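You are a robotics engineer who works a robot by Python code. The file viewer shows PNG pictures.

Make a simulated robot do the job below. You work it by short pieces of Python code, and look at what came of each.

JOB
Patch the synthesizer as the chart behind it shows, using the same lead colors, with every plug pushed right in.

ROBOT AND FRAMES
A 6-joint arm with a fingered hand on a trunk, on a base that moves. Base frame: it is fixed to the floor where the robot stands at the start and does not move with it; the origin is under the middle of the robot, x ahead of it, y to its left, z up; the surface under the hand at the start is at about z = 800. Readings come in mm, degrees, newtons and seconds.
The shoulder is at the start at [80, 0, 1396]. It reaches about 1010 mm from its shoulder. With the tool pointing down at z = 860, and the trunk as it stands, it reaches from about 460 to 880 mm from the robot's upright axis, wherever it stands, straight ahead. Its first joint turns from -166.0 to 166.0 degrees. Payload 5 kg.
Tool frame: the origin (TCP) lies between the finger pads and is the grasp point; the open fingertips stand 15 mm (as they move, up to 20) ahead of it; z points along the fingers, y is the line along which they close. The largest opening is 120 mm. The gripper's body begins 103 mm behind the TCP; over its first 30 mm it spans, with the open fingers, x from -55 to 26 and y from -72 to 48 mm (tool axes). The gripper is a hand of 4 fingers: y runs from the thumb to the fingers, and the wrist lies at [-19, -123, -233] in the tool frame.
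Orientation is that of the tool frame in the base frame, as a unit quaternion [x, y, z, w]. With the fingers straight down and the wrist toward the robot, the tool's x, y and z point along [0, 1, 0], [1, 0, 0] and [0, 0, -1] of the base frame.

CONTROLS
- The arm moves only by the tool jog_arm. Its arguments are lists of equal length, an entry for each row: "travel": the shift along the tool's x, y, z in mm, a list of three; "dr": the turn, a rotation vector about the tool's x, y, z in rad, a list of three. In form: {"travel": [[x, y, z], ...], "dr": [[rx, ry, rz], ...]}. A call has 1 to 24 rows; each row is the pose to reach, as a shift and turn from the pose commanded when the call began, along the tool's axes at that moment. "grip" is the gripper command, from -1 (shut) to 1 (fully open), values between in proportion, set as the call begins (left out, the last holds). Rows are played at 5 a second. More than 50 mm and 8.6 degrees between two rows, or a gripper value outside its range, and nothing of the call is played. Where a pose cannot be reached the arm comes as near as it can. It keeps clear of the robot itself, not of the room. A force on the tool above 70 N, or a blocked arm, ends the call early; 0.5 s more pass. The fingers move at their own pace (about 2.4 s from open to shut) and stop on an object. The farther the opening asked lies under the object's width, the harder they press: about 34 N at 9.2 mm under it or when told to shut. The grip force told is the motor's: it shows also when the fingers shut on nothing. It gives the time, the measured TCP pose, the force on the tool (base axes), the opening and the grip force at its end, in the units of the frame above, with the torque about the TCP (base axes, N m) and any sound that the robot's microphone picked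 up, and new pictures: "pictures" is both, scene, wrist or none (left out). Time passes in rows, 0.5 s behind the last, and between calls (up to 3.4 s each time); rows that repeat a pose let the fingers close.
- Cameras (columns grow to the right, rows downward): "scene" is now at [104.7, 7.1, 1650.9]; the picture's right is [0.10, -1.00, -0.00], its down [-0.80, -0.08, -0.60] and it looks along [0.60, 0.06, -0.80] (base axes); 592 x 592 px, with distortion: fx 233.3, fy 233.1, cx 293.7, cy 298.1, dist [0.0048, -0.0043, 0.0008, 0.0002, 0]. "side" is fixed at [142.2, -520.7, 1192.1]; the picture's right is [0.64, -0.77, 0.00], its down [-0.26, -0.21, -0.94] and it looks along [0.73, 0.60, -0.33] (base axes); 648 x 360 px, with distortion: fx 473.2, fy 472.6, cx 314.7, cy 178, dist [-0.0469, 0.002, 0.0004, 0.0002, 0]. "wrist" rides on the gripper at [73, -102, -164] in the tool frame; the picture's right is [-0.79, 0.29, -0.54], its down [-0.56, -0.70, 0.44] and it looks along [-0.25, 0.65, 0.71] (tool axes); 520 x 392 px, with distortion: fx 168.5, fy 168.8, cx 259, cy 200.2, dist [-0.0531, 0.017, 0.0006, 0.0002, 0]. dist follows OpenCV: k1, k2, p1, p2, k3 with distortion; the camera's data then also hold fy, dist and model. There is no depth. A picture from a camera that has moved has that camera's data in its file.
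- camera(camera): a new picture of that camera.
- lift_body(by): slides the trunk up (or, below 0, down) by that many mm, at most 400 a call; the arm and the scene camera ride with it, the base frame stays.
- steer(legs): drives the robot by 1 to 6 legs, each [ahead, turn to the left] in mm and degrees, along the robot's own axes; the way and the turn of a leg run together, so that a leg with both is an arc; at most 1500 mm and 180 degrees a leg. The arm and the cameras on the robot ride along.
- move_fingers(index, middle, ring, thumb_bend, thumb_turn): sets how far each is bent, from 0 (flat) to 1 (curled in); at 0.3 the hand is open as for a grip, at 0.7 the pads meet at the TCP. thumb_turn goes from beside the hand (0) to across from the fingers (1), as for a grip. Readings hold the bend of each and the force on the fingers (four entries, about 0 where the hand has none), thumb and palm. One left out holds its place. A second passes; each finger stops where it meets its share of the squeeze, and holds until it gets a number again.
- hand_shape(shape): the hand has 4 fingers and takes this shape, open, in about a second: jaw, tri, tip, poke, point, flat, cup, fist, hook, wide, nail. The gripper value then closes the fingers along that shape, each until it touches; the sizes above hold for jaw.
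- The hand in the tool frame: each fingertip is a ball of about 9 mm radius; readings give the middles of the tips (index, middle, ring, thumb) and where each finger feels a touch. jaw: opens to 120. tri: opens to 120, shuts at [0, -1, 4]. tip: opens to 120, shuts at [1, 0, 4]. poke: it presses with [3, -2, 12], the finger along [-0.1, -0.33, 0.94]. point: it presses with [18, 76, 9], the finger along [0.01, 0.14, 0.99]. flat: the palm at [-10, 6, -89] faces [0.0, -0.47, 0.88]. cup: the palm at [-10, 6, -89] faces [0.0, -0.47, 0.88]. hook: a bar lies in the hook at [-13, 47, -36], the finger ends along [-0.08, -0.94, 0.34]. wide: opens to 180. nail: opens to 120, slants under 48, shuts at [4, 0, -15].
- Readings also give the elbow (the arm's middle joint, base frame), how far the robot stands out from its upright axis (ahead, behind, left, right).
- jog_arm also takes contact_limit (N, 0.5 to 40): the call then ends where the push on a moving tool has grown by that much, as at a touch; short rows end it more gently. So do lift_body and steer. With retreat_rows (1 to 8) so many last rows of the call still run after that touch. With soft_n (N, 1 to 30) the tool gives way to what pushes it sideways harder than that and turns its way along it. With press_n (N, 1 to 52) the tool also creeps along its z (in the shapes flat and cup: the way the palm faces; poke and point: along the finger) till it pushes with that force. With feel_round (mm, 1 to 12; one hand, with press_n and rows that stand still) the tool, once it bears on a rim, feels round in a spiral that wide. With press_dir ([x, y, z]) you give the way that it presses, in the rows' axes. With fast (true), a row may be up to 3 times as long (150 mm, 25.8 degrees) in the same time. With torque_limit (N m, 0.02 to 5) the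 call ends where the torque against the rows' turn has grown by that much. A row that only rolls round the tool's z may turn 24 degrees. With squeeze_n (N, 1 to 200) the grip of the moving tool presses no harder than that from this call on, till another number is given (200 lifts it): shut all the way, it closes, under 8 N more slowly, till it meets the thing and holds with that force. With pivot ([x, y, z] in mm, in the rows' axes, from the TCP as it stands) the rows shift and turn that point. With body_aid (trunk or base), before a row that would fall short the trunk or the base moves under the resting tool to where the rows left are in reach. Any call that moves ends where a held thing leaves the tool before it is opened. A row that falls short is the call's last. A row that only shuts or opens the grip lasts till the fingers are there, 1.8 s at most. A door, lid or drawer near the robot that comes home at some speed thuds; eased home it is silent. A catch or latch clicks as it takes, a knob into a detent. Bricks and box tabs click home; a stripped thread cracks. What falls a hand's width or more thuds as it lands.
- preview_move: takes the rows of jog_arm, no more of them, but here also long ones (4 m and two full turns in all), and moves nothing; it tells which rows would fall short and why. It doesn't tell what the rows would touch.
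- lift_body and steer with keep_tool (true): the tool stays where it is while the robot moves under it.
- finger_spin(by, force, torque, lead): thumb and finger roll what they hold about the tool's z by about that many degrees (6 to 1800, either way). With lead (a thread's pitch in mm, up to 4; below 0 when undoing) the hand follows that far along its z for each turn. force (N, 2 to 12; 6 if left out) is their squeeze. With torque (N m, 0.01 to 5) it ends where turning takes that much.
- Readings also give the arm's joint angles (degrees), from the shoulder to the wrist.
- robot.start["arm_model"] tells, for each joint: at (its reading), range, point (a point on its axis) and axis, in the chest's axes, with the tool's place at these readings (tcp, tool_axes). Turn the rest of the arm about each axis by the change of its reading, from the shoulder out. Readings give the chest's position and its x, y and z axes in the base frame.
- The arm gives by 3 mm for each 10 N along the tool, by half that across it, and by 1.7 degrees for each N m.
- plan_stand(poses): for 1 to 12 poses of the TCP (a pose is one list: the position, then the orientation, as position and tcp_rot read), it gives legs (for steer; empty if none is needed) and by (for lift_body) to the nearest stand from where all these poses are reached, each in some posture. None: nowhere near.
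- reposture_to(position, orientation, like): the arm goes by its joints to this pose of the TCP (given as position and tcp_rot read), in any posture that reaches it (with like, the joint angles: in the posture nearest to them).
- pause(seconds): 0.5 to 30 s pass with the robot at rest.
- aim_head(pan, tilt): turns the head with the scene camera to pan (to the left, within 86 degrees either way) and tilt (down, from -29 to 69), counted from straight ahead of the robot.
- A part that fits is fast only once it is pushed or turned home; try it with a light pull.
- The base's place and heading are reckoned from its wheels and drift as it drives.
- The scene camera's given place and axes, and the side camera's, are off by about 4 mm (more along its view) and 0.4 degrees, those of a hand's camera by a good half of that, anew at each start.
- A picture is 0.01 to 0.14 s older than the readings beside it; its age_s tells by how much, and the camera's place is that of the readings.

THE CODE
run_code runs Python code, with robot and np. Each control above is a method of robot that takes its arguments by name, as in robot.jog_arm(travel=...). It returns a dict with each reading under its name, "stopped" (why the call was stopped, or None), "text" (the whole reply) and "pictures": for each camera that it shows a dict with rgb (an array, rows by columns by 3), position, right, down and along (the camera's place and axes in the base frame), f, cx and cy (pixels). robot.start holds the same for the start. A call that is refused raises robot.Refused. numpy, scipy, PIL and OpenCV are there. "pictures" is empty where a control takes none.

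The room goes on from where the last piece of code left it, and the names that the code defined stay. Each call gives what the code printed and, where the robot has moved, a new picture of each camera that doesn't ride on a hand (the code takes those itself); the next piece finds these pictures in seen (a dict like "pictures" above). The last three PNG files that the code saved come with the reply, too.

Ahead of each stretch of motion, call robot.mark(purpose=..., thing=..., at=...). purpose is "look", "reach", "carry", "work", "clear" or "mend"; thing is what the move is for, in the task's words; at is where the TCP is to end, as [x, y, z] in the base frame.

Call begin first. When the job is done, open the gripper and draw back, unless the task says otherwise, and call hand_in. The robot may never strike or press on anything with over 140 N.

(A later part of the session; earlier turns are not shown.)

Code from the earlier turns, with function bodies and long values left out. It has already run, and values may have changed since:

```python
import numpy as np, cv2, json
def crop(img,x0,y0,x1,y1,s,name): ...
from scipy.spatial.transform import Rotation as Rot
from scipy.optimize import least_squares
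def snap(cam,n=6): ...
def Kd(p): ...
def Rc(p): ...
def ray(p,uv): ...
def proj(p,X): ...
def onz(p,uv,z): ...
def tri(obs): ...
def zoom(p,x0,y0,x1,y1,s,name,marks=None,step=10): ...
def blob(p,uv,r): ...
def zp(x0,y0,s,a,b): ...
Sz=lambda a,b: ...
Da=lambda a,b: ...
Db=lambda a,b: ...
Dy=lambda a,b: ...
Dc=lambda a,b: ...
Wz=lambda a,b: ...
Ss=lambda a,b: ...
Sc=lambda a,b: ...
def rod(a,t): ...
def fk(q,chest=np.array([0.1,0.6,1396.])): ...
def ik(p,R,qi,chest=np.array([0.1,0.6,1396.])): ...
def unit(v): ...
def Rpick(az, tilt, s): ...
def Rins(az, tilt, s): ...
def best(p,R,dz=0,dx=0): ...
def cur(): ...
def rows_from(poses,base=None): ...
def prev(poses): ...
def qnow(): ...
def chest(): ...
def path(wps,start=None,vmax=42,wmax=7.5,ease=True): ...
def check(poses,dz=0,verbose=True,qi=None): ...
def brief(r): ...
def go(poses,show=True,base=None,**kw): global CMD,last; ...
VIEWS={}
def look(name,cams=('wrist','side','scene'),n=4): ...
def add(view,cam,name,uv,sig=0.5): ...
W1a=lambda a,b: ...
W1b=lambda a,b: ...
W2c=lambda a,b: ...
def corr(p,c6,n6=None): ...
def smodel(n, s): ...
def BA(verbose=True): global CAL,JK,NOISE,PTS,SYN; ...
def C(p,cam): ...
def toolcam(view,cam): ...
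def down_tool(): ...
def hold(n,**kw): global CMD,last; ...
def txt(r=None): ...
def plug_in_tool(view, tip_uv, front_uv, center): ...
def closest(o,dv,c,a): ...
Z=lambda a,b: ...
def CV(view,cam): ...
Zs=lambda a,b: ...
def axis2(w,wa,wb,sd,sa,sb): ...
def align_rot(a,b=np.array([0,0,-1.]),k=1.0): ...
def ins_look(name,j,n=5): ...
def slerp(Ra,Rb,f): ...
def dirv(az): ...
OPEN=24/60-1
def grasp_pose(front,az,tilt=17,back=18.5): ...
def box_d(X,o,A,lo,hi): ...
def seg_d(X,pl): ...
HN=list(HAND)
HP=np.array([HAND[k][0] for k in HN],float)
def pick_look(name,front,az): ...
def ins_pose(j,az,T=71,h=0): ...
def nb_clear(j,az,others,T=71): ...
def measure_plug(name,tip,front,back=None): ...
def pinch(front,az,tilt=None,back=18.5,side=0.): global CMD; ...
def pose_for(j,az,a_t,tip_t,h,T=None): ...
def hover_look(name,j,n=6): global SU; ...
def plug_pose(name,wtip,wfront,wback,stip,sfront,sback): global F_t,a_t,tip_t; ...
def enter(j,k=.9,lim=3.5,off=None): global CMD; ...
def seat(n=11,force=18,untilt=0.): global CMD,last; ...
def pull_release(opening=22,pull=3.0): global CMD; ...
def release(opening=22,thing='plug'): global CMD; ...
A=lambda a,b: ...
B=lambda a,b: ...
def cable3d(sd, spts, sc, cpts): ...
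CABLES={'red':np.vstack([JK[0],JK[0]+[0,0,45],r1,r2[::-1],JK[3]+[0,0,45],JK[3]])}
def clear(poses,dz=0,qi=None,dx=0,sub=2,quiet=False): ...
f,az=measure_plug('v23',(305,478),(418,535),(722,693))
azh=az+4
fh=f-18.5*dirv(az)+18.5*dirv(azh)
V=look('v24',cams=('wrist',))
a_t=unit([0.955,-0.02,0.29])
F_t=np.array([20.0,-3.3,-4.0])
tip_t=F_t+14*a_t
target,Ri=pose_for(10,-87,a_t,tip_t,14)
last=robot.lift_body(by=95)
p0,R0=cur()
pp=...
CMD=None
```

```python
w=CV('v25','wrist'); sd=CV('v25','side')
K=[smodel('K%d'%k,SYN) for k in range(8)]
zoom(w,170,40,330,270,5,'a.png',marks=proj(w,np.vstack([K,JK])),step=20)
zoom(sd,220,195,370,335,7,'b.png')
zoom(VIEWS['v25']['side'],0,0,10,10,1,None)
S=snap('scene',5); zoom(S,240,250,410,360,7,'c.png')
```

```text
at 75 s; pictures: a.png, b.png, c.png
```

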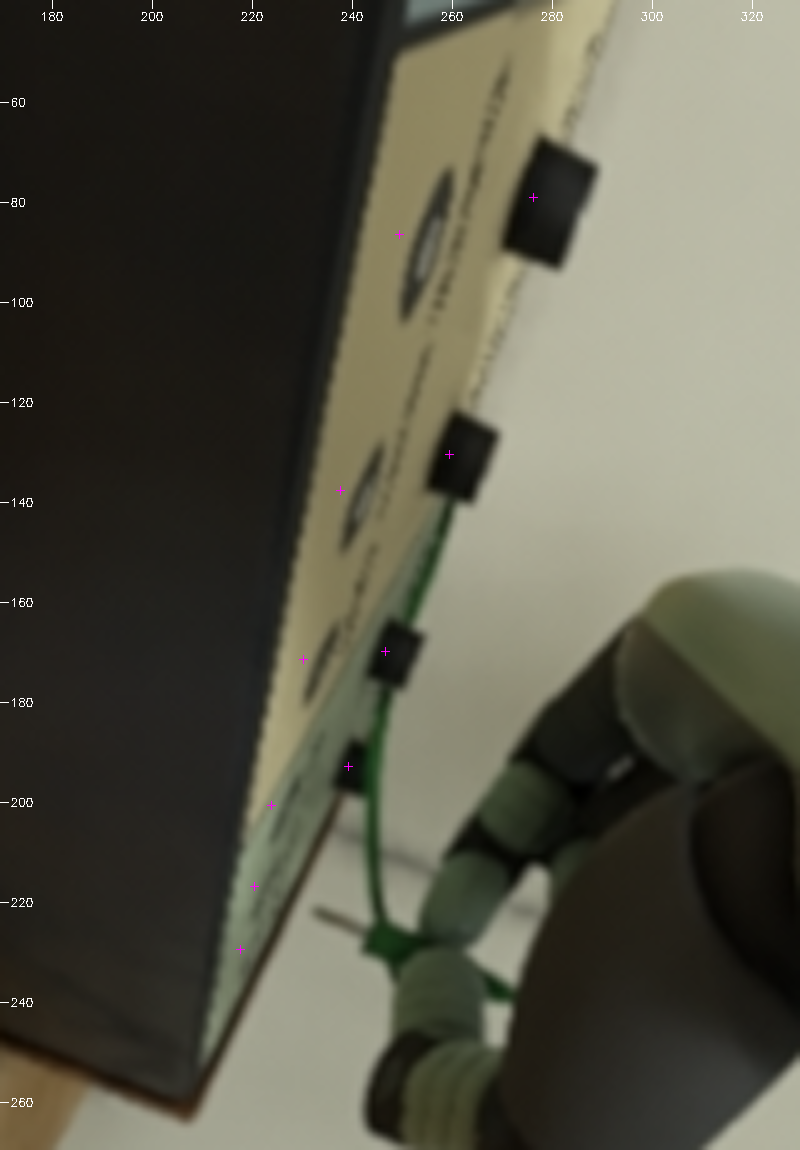

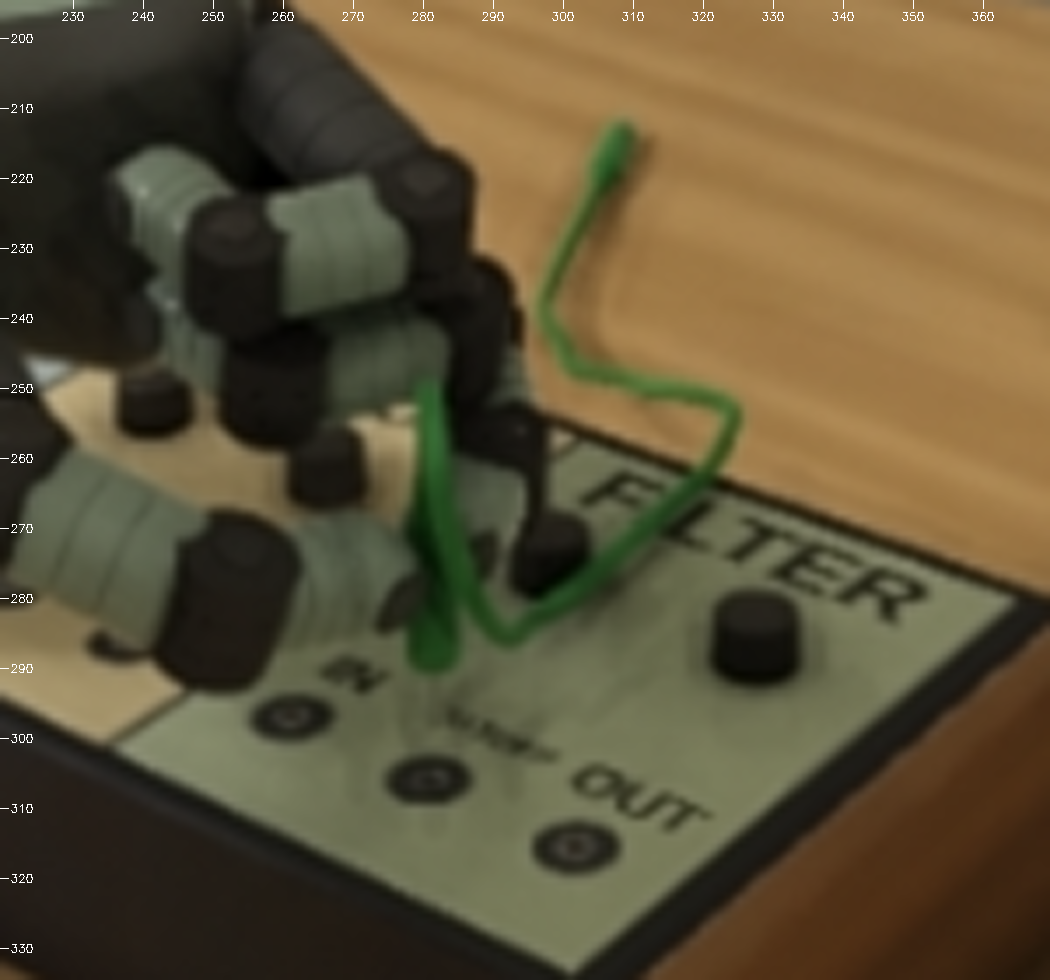

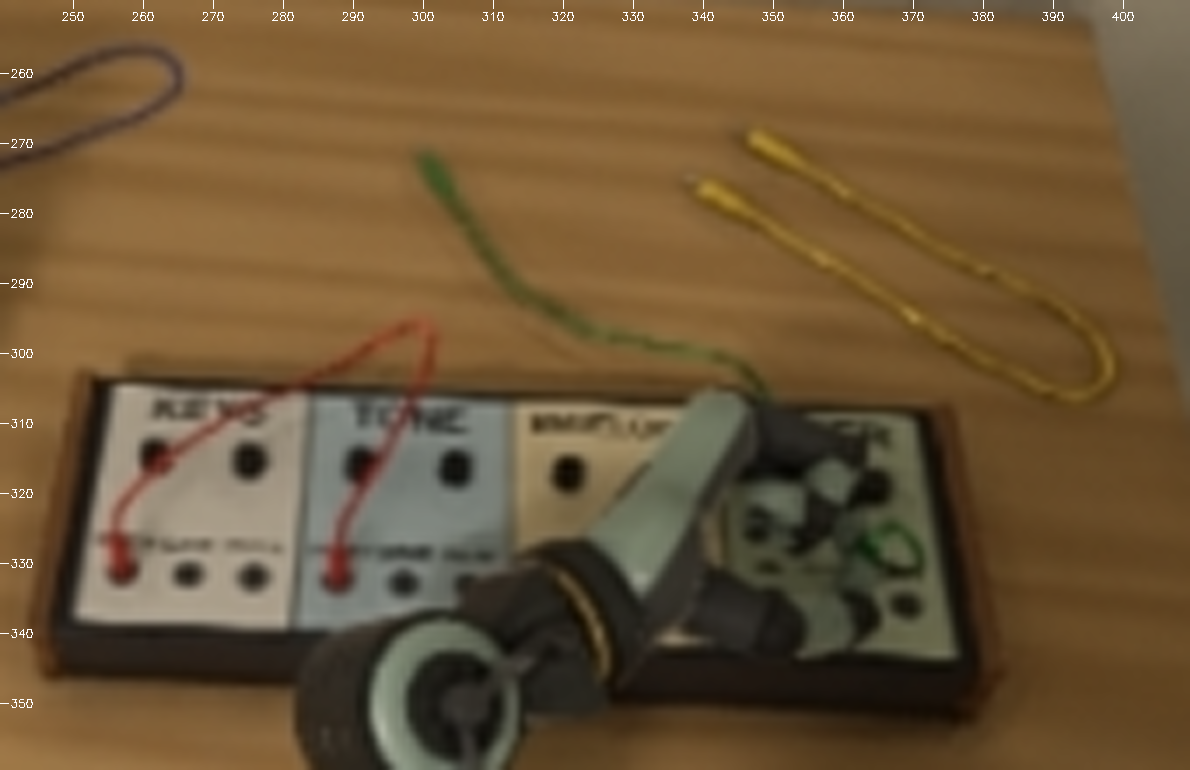

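```python
def localize(name,feats):
    p0=corr(VIEWS[name]['wrist'],CAL['wrist'])
    X=np.array([smodel(n,SYN) for n,_ in feats]); U=np.array([u for _,u in feats],float)
    def f(x): return np.r_[((proj(corr(p0,np.zeros(6),x),X)-U)/0.5).ravel(),x/[2,2,2,.3,.3,.3]]
    s=least_squares(f,np.zeros(6)); NOISE[name]=s.x; print('hand offset',s.x.round(2),'res px',(s.fun[:-6]*.5).round(1))
def true_pose(name):
    r=VIEWS[name]['r']; p=np.array(r['position']); R=Rot.from_quat(r['tcp_rot']).as_matrix(); n=NOISE.get(name,np.zeros(6))
    c=corr(VIEWS[name]['wrist'],CAL['wrist'])['position']; Q=Rot.from_rotvec(np.radians(n[3:])).as_matrix()
    return c+n[:3]+Q@(p-c),Q@R,p,R
Z=lambda a,b:zp(170,40,5,a,b)
localize('v25',[('K4',Z(551,202)),('K5',Z(463,458)),('K6',Z(396,654)),('J6',Z(427,245)),('J7',Z(363,495)),('J8',Z(322,664)),('J9',Z(285,808))])
pt,Rt,p,R=true_pose('v25'); print(pt-p)
F,a=plug_pose('v25',(297,352),(435,420),(800,575),(446,680),(447,535),(443,230))
print('tip rel jack',F+14*a-JK[10],'front in true tool',Rt.T@(F-pt))
sd=CV('v25','side'); print(proj(sd,[pt+Rt@np.array(t) for t in last['fingertips']]),SU)
```

```text
hand offset [-0.6   0.01 -2.98 -0.07  0.04 -0.03] res px [-0.1  0.2  0.1 -0.   0.1 -0.  -0.1 -0.3 -0.1  0.3 -0.2 -0.1  0.2  0. ]
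[-0.68119829 -0.02300706 -2.85638295]
front [ 492.6 -181.   879.1] [array([-0.1,  0. ]), array([ 0. , -0.1])] axis [ 0.009  0.037 -0.999] lean 2.2 tool [ 0.966 -0.016  0.257] [21.7 -1.4 -1.6]
tip rel jack [-0.09584224 -1.64526043 11.49883617] front in true tool [18.97603486 -0.60753555 -2.42515549]
[[280.59306033 271.31666815]
 [243.93230573 240.70016721]
 [240.30667614 223.72160374]
 [266.8158288  277.14077683]] (250, 251)
at 75 s; pictures: none, as the robot has not moved
```

```python
JOFF=np.array([-0.4,-0.1,0])
robot.mark(purpose='work',thing='green plug into FILTER CUTOFF',at=(cur()[0]-[0,0,25]).round().tolist())
enter(10,k=.7); ins_look('v26',10)
```

```text
camera height 24.365795985675618 tilt 74.48353754196162
clock: 77.3
position: [493.2, -187.4, 881.3]
tcp_rot: [0.555, 0.573, -0.411, 0.442]
force: [-0.4, 0.4, -2.6]
wrist_torque: [-0.05, 0.01, 0.02]
opening: 0.5
gripper_force: 11.0
shape: nail
bend: [0.75, 1.0, 1.0, 0.48, 1.0]
finger forces: [10.1, 0.0, 0.1, 0.0, 10.5, 0.0]
fingertips: [[4.6, 6.9, -13.9], [-11.3, -2.7, -70.1], [-33.2, -4.6, -78.0], [4.1, -14.7, -17.5]]
touch: [[4.2, 0.9, -10.4], -, -, [4.0, -6.6, -9.3]]
joint angles: [-5.3, -13.3, 0.0, 120.1, -65.5, -60.8, -16.6]
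elbow: [25.5, -5.0, 902.7]
joints allow a turn about the tool's z of: [120.0, -90.0]
trunk travel left (down, up): [-585.0, 255.0]
robot x, y, heading: [2.1, 0.3, 0.1]
stands out: [553.0, 296.0, 338.0, 338.0]
chest position: [0.0, -0.7, 1305.3]
chest axes: [[1.0, 0.0, 0.0], [0.0, 1.0, 0.0001], [0.0, -0.0001, 1.0]]
head pan, tilt: [5.6, 53.1]
stopped in row 10: the force on the tool changed by as much as was asked; the commanded pose now lies on the row's line, as far along as the tool got
tip rel jack [-0.9 -1.  -6.8] [-0.4, 0.4, -2.6]
front above panel (if not slipped) [-1.  -1.2  7.2]
at 77 s; pictures: scene, side, a.png
```

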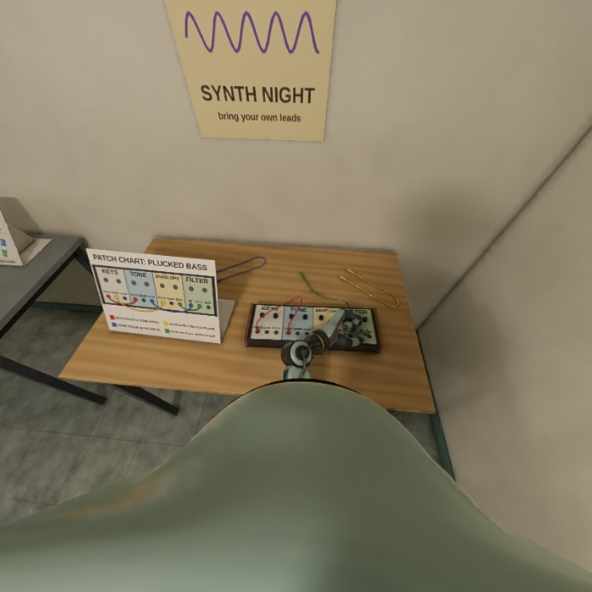

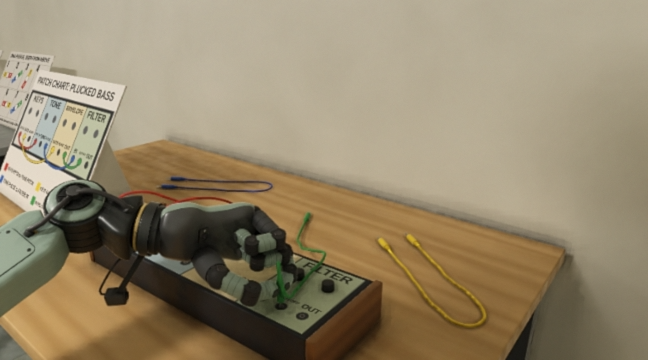

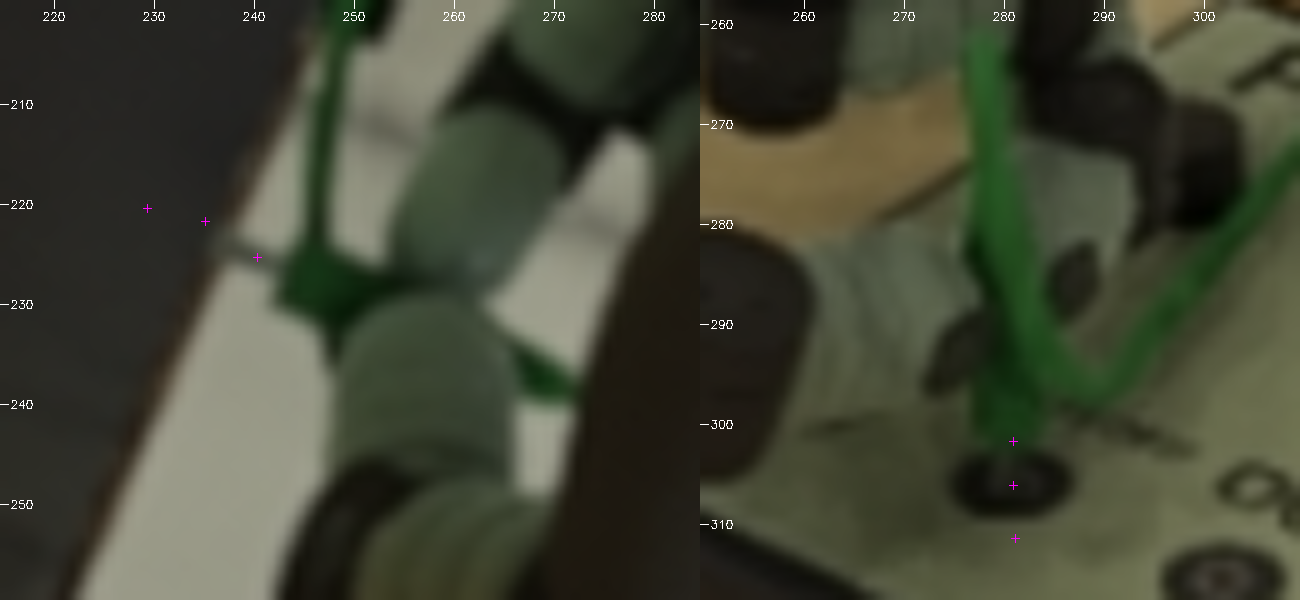

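```python
seat(12,18,2.5)
ins_look('v27',10)
```

```text
clock: 80.2
position: [493.3, -186.4, 868.6]
tcp_rot: [0.561, 0.582, -0.398, 0.433]
force: [-1.0, -2.2, 18.3]
mean force: [-1.19, -2.17, 14.79]
wrist_torque: [0.13, 0.03, 0.02]
opening: 0.0
gripper_force: 25.2
bend: [0.75, 1.0, 1.0, 0.48, 1.0]
finger forces: [23.2, 0.0, 0.1, 0.0, 24.3, 0.1]
fingertips: [[5.2, 8.5, -14.0], [-11.3, -2.7, -70.1], [-33.2, -4.6, -78.0], [-0.1, -13.4, -16.6]]
touch: [[2.8, 1.2, -7.7], -, -, [1.9, -7.7, -8.9]]
joint angles: [-4.4, -13.5, 0.0, 119.2, -63.6, -59.7, -15.5]
heard: snap
front above panel (if not slipped) [-0.9  0.6 -5.2]
at 80 s; pictures: scene, side, a.png
```

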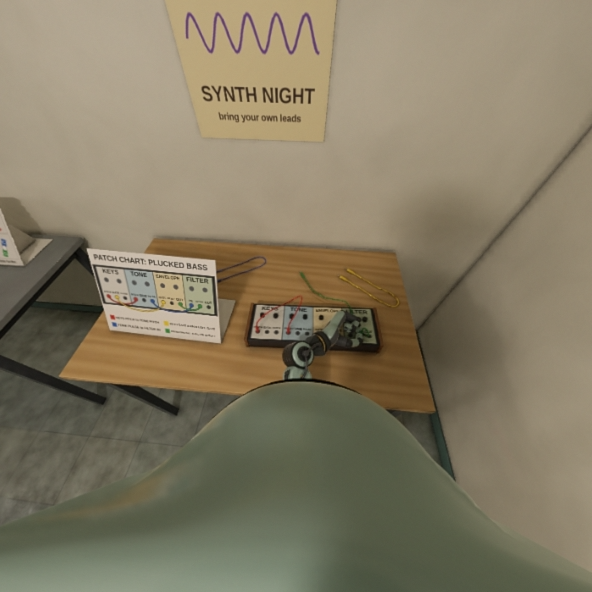

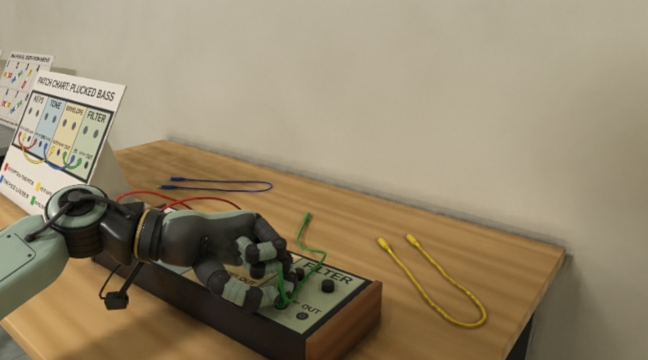

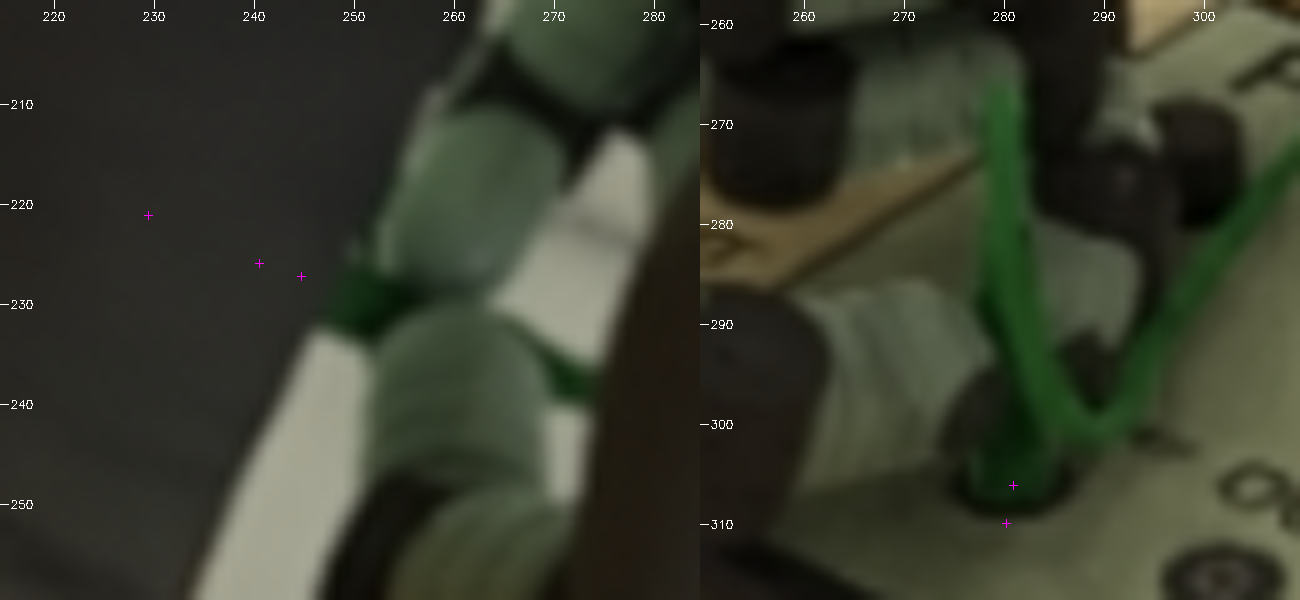

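```python
def pull_release(pull=3.0,k=0.37):
    global CMD
    CMD=None; p,R=cur(); f=np.array(last['force']); dv=np.r_[f[:2]*0.3,(f[2]+pull)*k]
    go([(p+dv*.45,R),(p+dv*.85,R),(p+dv,R),(p+dv,R)],show=False); print('pull',last['position'],last['force'],[l for l in last['text'].split('\n') if 'heard' in l])
pull_release()
release(22,'green plug in FILTER CUTOFF')
V=look('v28',cams=('side','scene'),n=5)
sc=CV('v28','scene'); sd=CV('v28','side')
zoom(sd,220,195,370,335,7,'b.png'); zoom(sc,200,245,410,360,6,'c.png')
CABLES['green']=np.array([JK[10],JK[10]+[0,0,45],JK[10]+[-5,-15,60],JK[10]+[-10,-35,40],JK[10]+[20,-25,15],[600,-170,862],[660,-120,815],[700,-20,803],[790,35,804]])
TILT=22
bf=np.array([711.,413.5]); g,Rg=grasp_pose(bf,117,TILT)
p0,R0=cur(); bk=-unit(R0[:,2]*[1,1,0])
pp=path([(p0+bk*16+[0,0,12],R0),(p0+bk*26+[4,0,75],slerp(R0,Rg,.08)),(np.array([600,-60,985.]),slerp(R0,Rg,.45)),(np.array([730,180,945.]),slerp(R0,Rg,.9)),(g+[10,-25,75],Rg),(g+[0,0,24],Rg)],vmax=44,wmax=8)
clear(pp); print(len(pp),prev(pp[:24]))
clear([(g,Rg)],qi=[-24,40,57,20,-60,-2])
```

```text
pull [494.4, -186.7, 870.4] [0.2, -1.1, 2.0] []
open 22.9 [-0.5, -0.5, 0.5] [0.0, 0.0, 0.0, 0.0, 0.0, 0.1]
ik err 0.0 q min [ -23.  -13.   59.  -64. -109.  -40.] q max [ -2.  40. 137.  22. -62.   1.] end [-23.  39.  59.  22. -62.  -0.]
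{'chart': (11.8, 'camb', 17), 'strut': (25.2, 'cam', 19), 'synth': (21.4, 'itip', 0), 'knobs': (22.7, 'iprox', 0), 'table': (23.6, 'itip', 19), 'wall': (184.7, 'rMCP', 17), 'red': (28.8, 'fa1', 19), 'green': (15.0, 'itip', 0)}
20 every row is in reach
fingertips at the last pose, as now bent (base frame): [[739.0, 406.0, 831.0], [730.0, 369.0, 864.0], [738.0, 346.0, 865.0], [702.0, 386.0, 832.0]]
ik err 0.0 q min [-23.  39.  55.  23. -58.  -2.] q max [-23.  39.  55.  23. -58.  -2.] end [-23.  39.  55.  23. -58.  -2.]
{'chart': (33.9, 'fa4', 0), 'strut': (9.1, 'cam', 0), 'synth': (74.4, 'fa0', 0), 'knobs': (79.2, 'fa2', 0), 'table': (-0.4, 'itip', 0), 'wall': (194.5, 'rMCP', 0), 'red': (22.5, 'fa1', 0), 'green': (262.2, 'wrist', 0)}
at 83 s; pictures: scene, side, b.png, c.png
```

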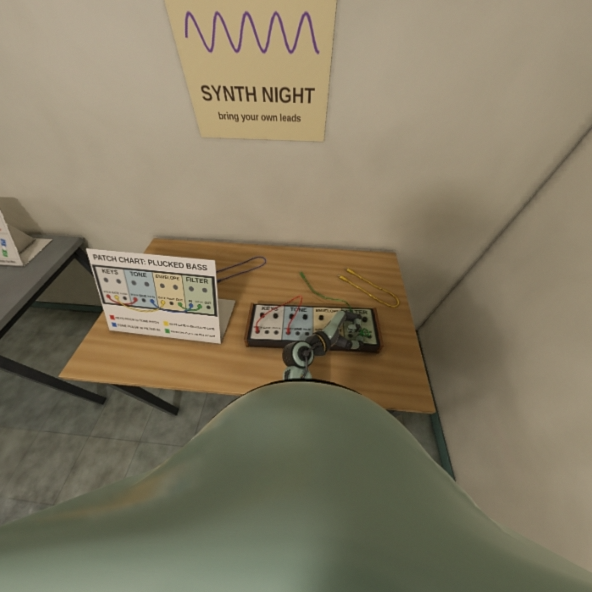

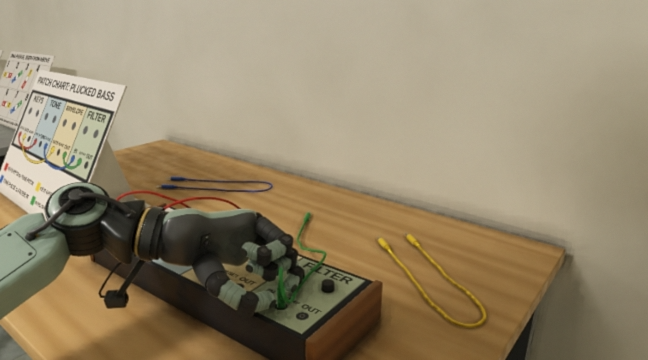

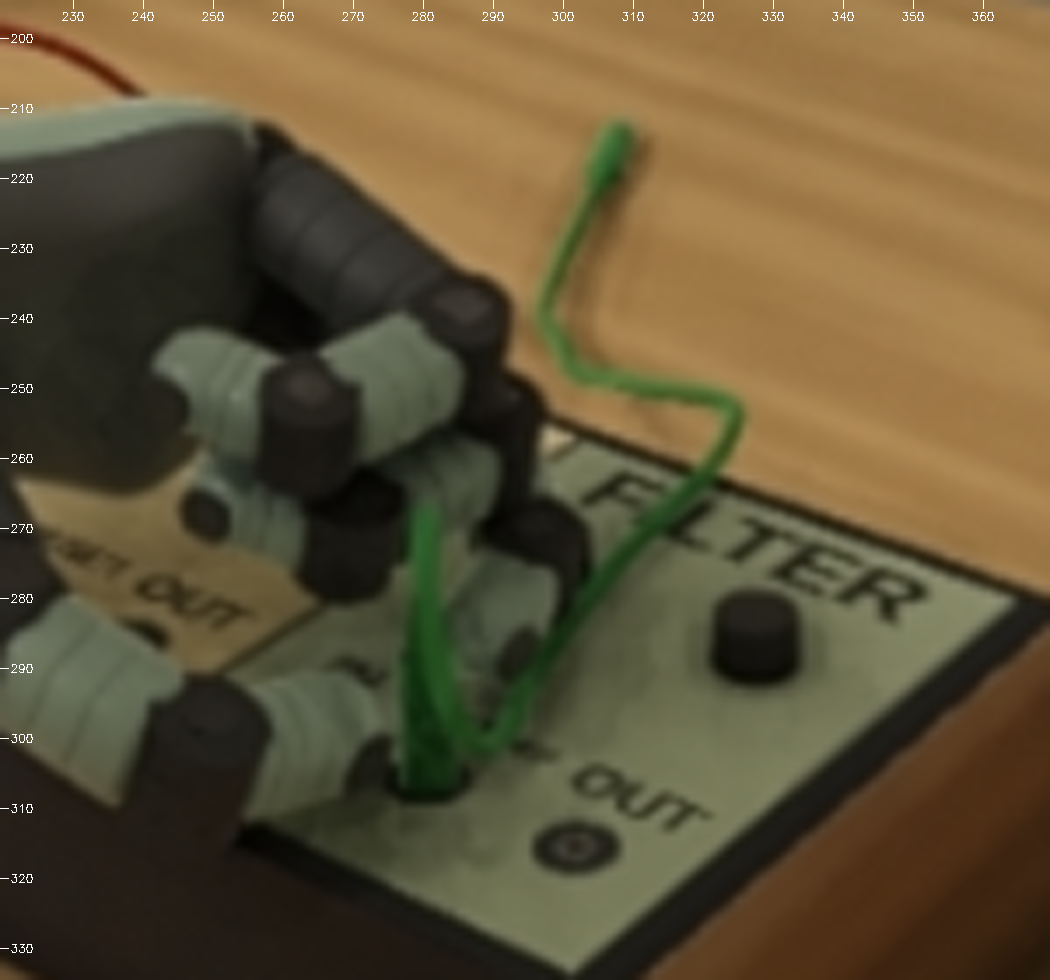

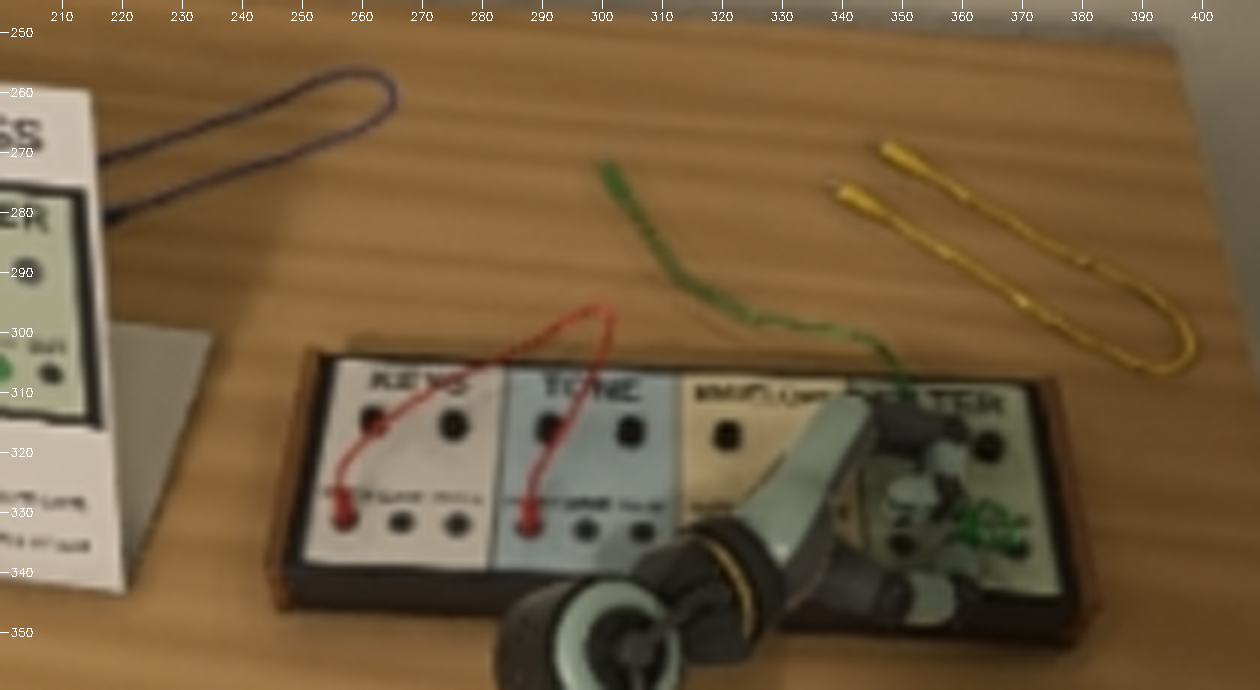

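```python
pp=path([(p0+bk*16+[0,0,12],R0),(p0+bk*26+[4,0,75],slerp(R0,Rg,.08)),(np.array([605,-70,980.]),slerp(R0,Rg,.45)),(np.array([755,170,915.]),slerp(R0,Rg,.92)),(g+[34,-55,48],Rg),(g+[0,0,22],Rg)],vmax=44,wmax=8)
res,e,qs=clear(pp); print(len(pp),prev(pp[:24]))
assert res['chart'][0]>24 and e<1
robot.mark(purpose='reach',thing='blue lead plug',at=g.round().tolist())
CMD=None; go(pp,show=False,grip=OPEN); CMD=None; txt()
pick_look('v29',bf,117)
zoom(VIEWS['v29']['wrist'],0,0,520,392,2,'b.png',step=40)
```

```text
ik err 0.0 q min [ -23.  -13.   57.  -64. -107.  -40.] q max [ -0.  42. 137.  25. -61.  -0.] end [-23.  39.  58.  22. -61.  -0.]
{'chart': (25.2, 'camb', 20), 'strut': (23.5, 'cam', 20), 'synth': (20.6, 'itip', 0), 'knobs': (21.9, 'iprox', 0), 'table': (21.6, 'itip', 20), 'wall': (160.8, 'rMCP', 17), 'red': (28.2, 'fa1', 20), 'green': (14.7, 'itip', 0)}
21 every row is in reach
fingertips at the last pose, as now bent (base frame): [[738.0, 406.0, 829.0], [730.0, 369.0, 862.0], [738.0, 346.0, 863.0], [702.0, 386.0, 830.0]]
clock: 87.8
position: [720.3, 398.2, 814.0]
tcp_rot: [0.514, 0.837, 0.099, -0.162]
force: [-0.7, -0.4, -0.2]
wrist_torque: [0.05, -0.02, -0.02]
opening: 23.6
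gripper_force: 0.1
bend: [0.72, 0.93, 0.95, 0.48, 1.0]
finger forces: [0.1, 0.1, 0.0, 0.1, 0.0, 0.0]
fingertips: [[3.7, 21.5, -15.1], [-11.0, -4.7, -56.4], [-32.5, -8.2, -66.6], [3.1, -22.6, -16.1]]
joint angles: [-23.2, 39.2, 0.0, 58.6, 22.4, -61.8, -0.4]
at 88 s; pictures: scene, side, a.png, b.png
```

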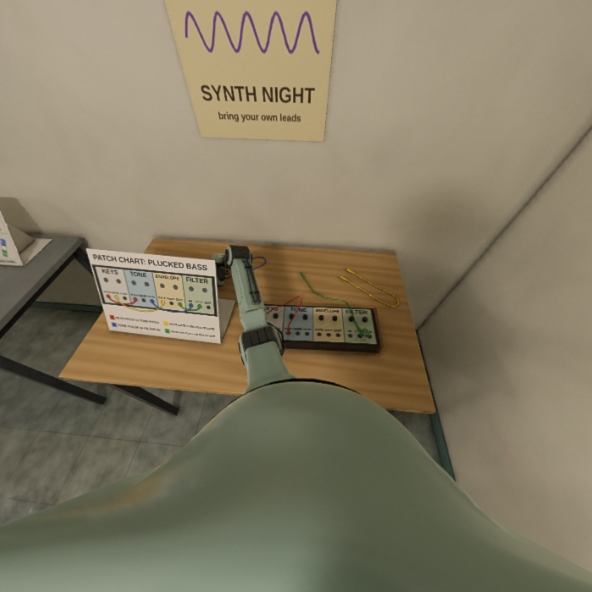

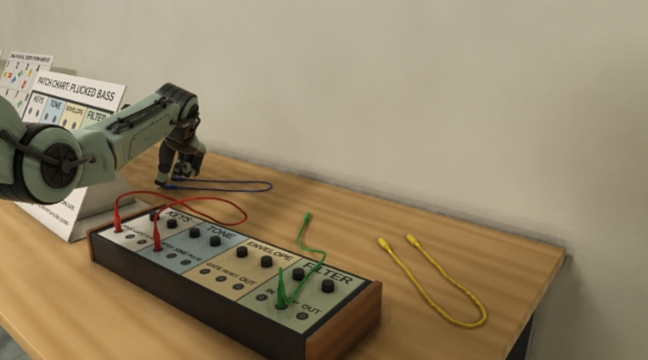

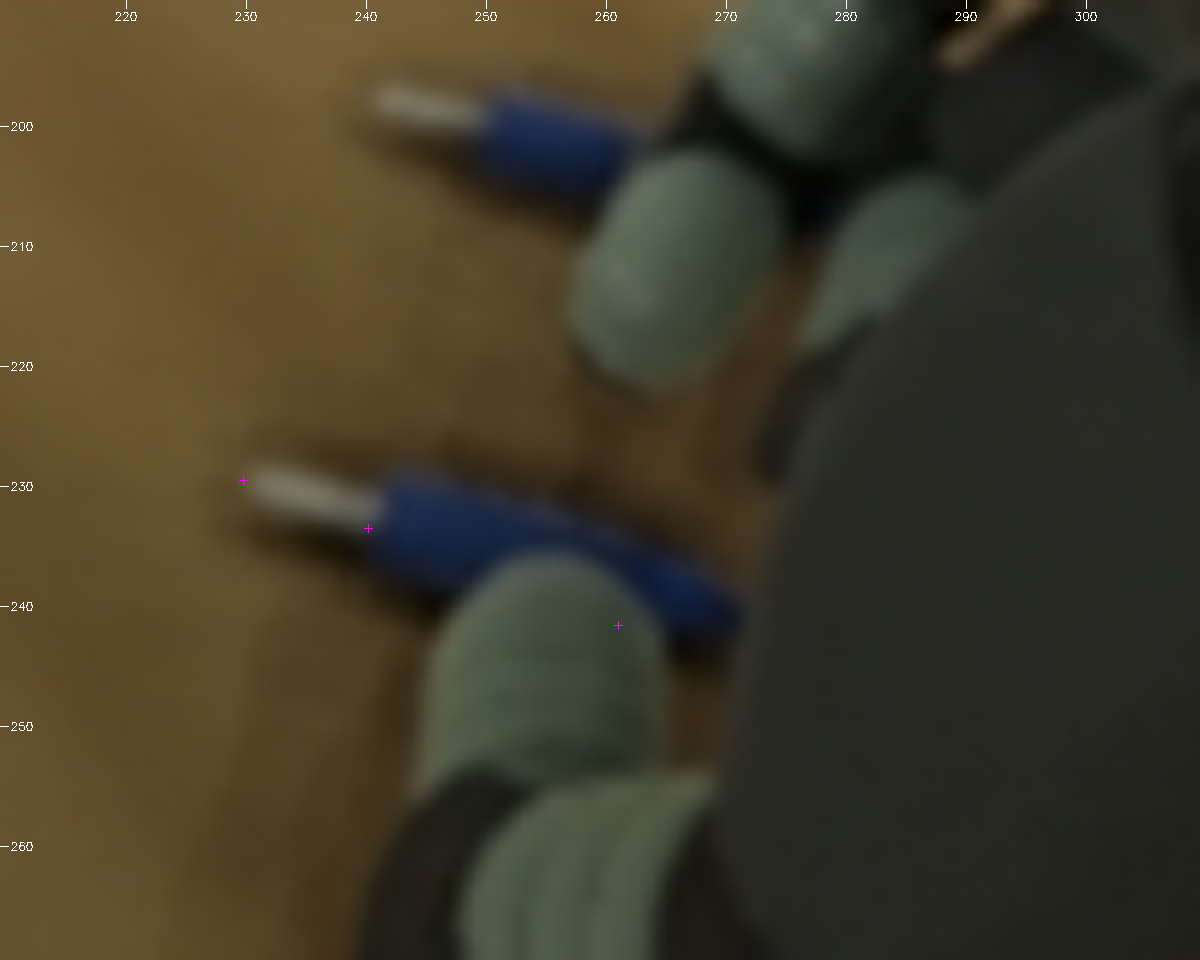

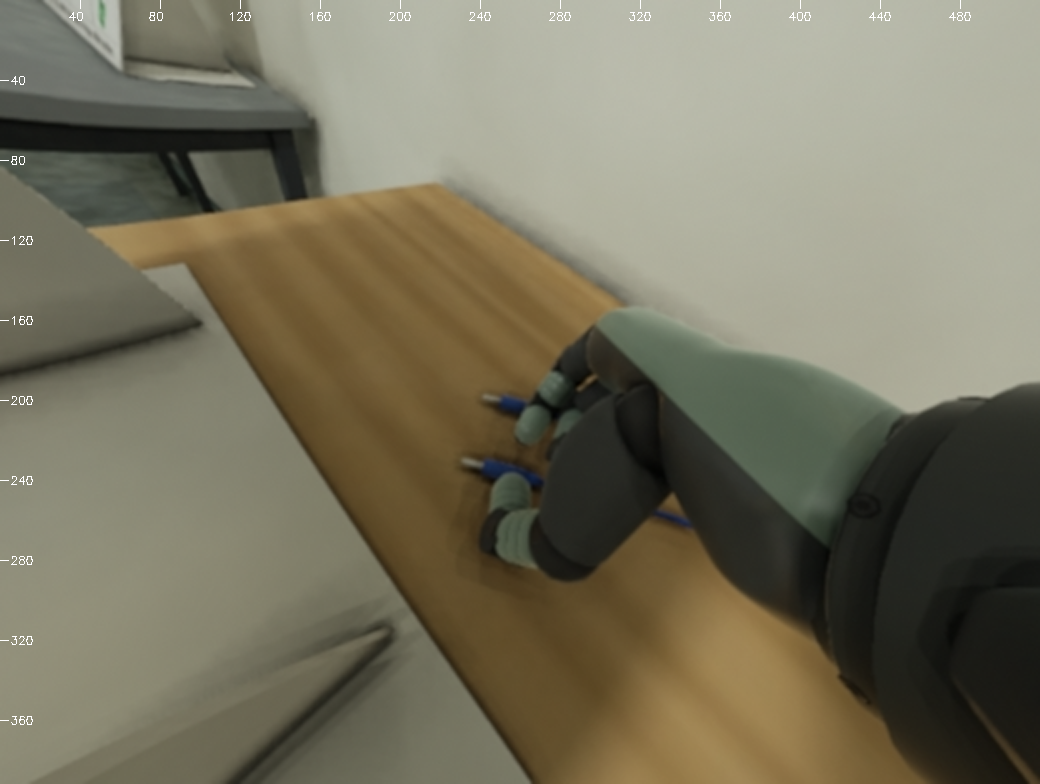

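```python
w=CV('v29','wrist'); sd=CV('v16','side')
tip3=onz(w,[(196,314.5)],804)[0]; print('strut foot',tip3.round(0), proj(sd,tip3))
zoom(CV('v22','side'),60,70,180,220,6,'a.png')
far=onz(w,[(101,161.5)],804)[0]; v=ray(w,[(0,83)])[0]; print('far strut foot',far.round(0),'edge pt',(w['position']+v*(far[1]-w['position'][1])/v[1]).round(0))
p,R=cur(); print('cam',(p+R@HP[HN.index('cam')]).round(0),(p+R@HP[HN.index('camb')]).round(0))
f,az=measure_plug('v29',(252,482),(383,518),(735,618))
```

```text
strut foot [624. 378. 804.] [[135.67810409 200.33122473]]
far strut foot [631. 627. 804.] edge pt [604. 627. 901.]
cam [626. 358. 993.] [ 617.  354. 1006.]
[[705.2 425.2 804.7]
 [713.  413.4 804.7]
 [734.  380.8 804.7]] az 123.0
at 88 s; pictures: a.png
```

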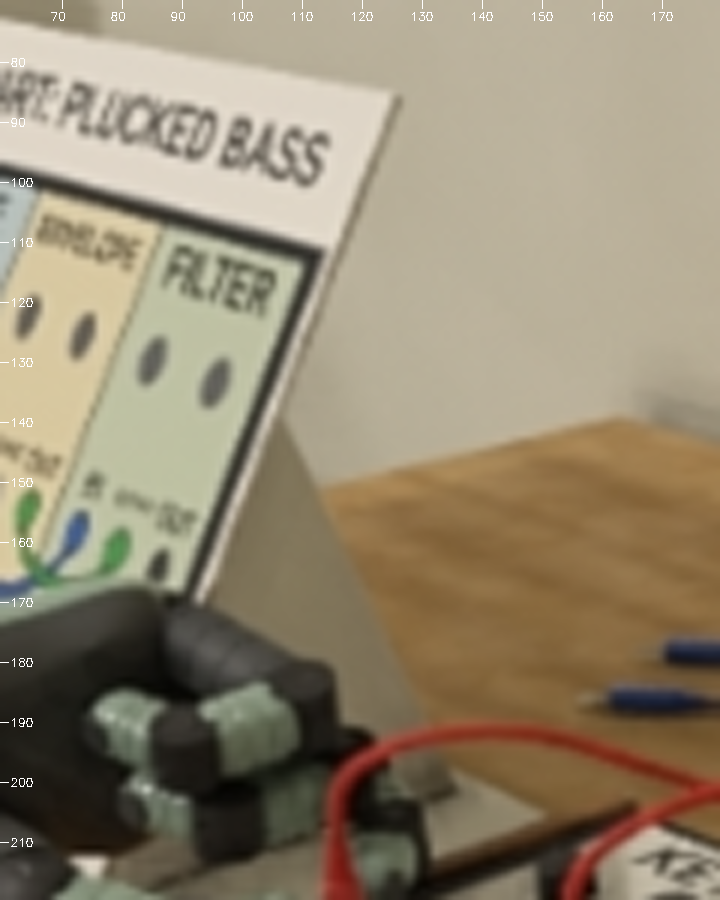

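```python
pinch(f,az)
V=look('v30',cams=('wrist',)); zoom(V['wrist'],210,190,310,270,9,'a.png')
a_t=unit([0.955,-0.02,0.29]); F_t=np.array([20.0,-3.0,-3.5]); tip_t=F_t+14*a_t
target,Ri=pose_for(9,-86,a_t,tip_t,14)
p0,R0=cur()
st=(p0+[1,0,13],R0)
pp=[(p0+[0,0,5],R0),st]+path([(p0+[25,-50,50],R0),(np.array([775,200,880.]),slerp(R0,Ri,.06)),(np.array([755,10,915.]),slerp(R0,Ri,.3)),(np.array([650,-130,950.]),slerp(R0,Ri,.6)),(np.array([545,-158,955.]),slerp(R0,Ri,.88)),(target+[3,0,30],Ri),(target,Ri)],start=st,vmax=40,wmax=8)
clear(pp); print(len(pp),prev(pp[:24]))
```

```text
down [724.1, 400.9, 795.5] [-0.9, 0.0, 2.7] [0.0, 0.0, 0.0, 0.0, 2.7, 0.1] [None, None, None, [-2.0, -15.6, -6.8]]
clock: 90.8
position: [724.4, 400.5, 795.4]
tcp_rot: [0.469, 0.862, 0.09, -0.168]
force: [-1.4, -0.3, 1.8]
mean force: [-0.8, -0.42, 2.79]
wrist_torque: [-0.01, 0.01, 0.01]
opening: 3.8
gripper_force: 12.3
bend: [0.75, 0.93, 0.95, 0.48, 1.0]
finger forces: [1.7, 0.0, 0.1, 0.0, 4.0, 0.1]
fingertips: [[6.0, 8.8, -14.2], [-11.0, -4.7, -56.4], [-32.5, -8.2, -66.6], [2.5, -15.0, -17.0]]
touch: [[3.8, 2.5, -12.5], -, -, [0.0, -6.2, -10.6]]
joint angles: [-22.3, 43.0, 0.0, 48.3, 28.1, -58.8, -10.9]
ik err 0.0 q min [-22. -13.  49. -65. -95. -42.] q max [  6.  44. 130.  29. -59. -10.] end [-11. -13. 123. -65. -66. -18.]
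{'chart': (38.5, 'camb', 1), 'strut': (21.0, 'cam', 0), 'synth': (36.7, 'itip', 23), 'knobs': (30.7, 'iPIP', 23), 'table': (6.5, 'itip', 0), 'wall': (137.6, 'rMCP', 7), 'red': (29.3, 'fa1', 0), 'green': (28.0, 'itip', 23)}
24 every row is in reach
fingertips at the last pose, as now bent (base frame): [[500.0, -140.0, 895.0], [485.0, -106.0, 923.0], [481.0, -103.0, 947.0], [477.0, -140.0, 898.0]]
at 91 s; pictures: scene, side, a.png
```

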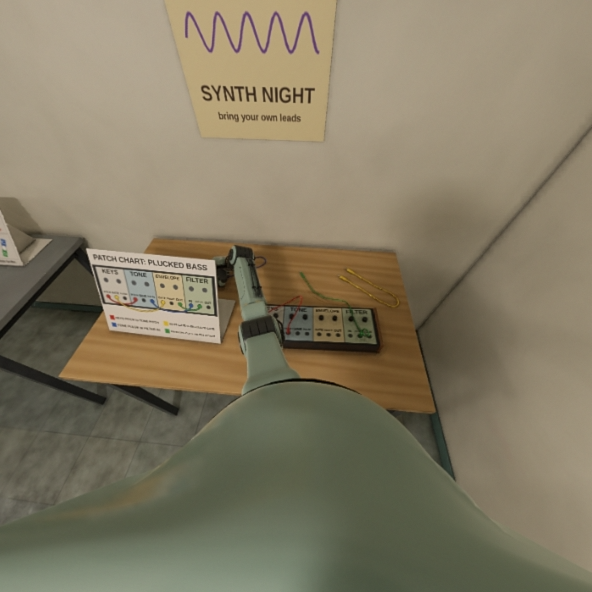

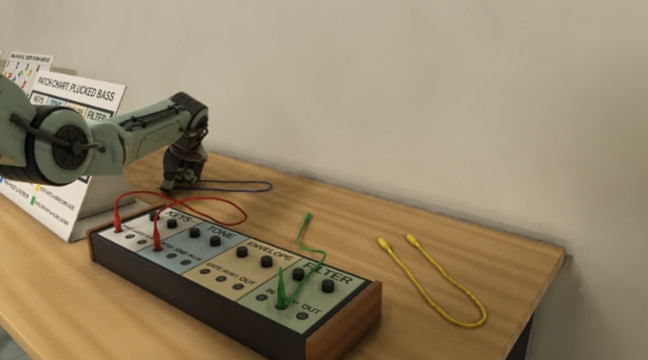

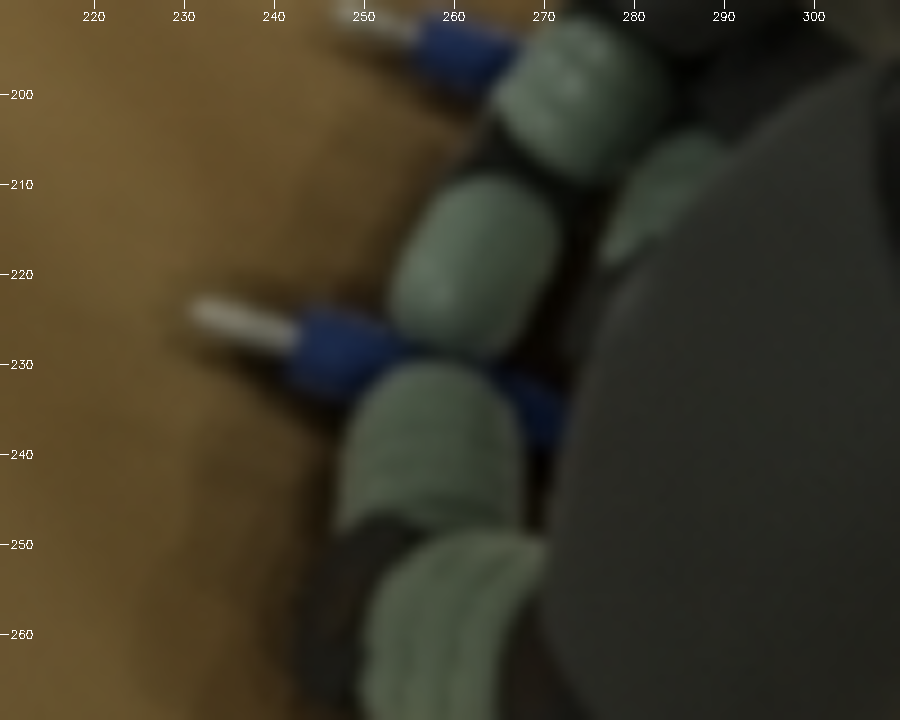

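```python
robot.mark(purpose='carry',thing='blue plug to FILTER IN',at=target.round().tolist())
CMD=None; print([p.round(0).tolist() for p,R in pp[12:17]])
go(pp[:15],show=False); txt()
V=look('v31',cams=('side','scene'),n=4)
zoom(V['side'],140,100,440,330,4,'b.png',step=20); zoom(V['scene'],200,225,410,360,6,'c.png')
```

```text
[[756.0, 13.0, 914.0], [743.0, -24.0, 923.0], [724.0, -57.0, 931.0], [701.0, -88.0, 939.0], [673.0, -115.0, 947.0]]
clock: 94.6
position: [723.6, -56.3, 927.6]
tcp_rot: [0.554, 0.816, -0.13, 0.099]
force: [0.0, -0.2, 0.3]
wrist_torque: [0.03, 0.05, -0.02]
opening: 0.2
gripper_force: 5.7
bend: [0.75, 1.0, 1.0, 0.48, 1.0]
finger forces: [8.8, 0.0, 0.0, 0.1, 8.4, 0.0]
fingertips: [[5.6, 8.6, -13.9], [-11.2, -2.9, -68.8], [-33.4, -5.8, -76.5], [3.6, -13.6, -15.7]]
touch: [[3.2, 1.6, -9.4], -, -, [2.6, -7.6, -10.1]]
joint angles: [4.6, 31.7, 0.0, 97.9, 0.1, -94.4, -32.1]
at 95 s; pictures: scene, side, b.png, c.png
```

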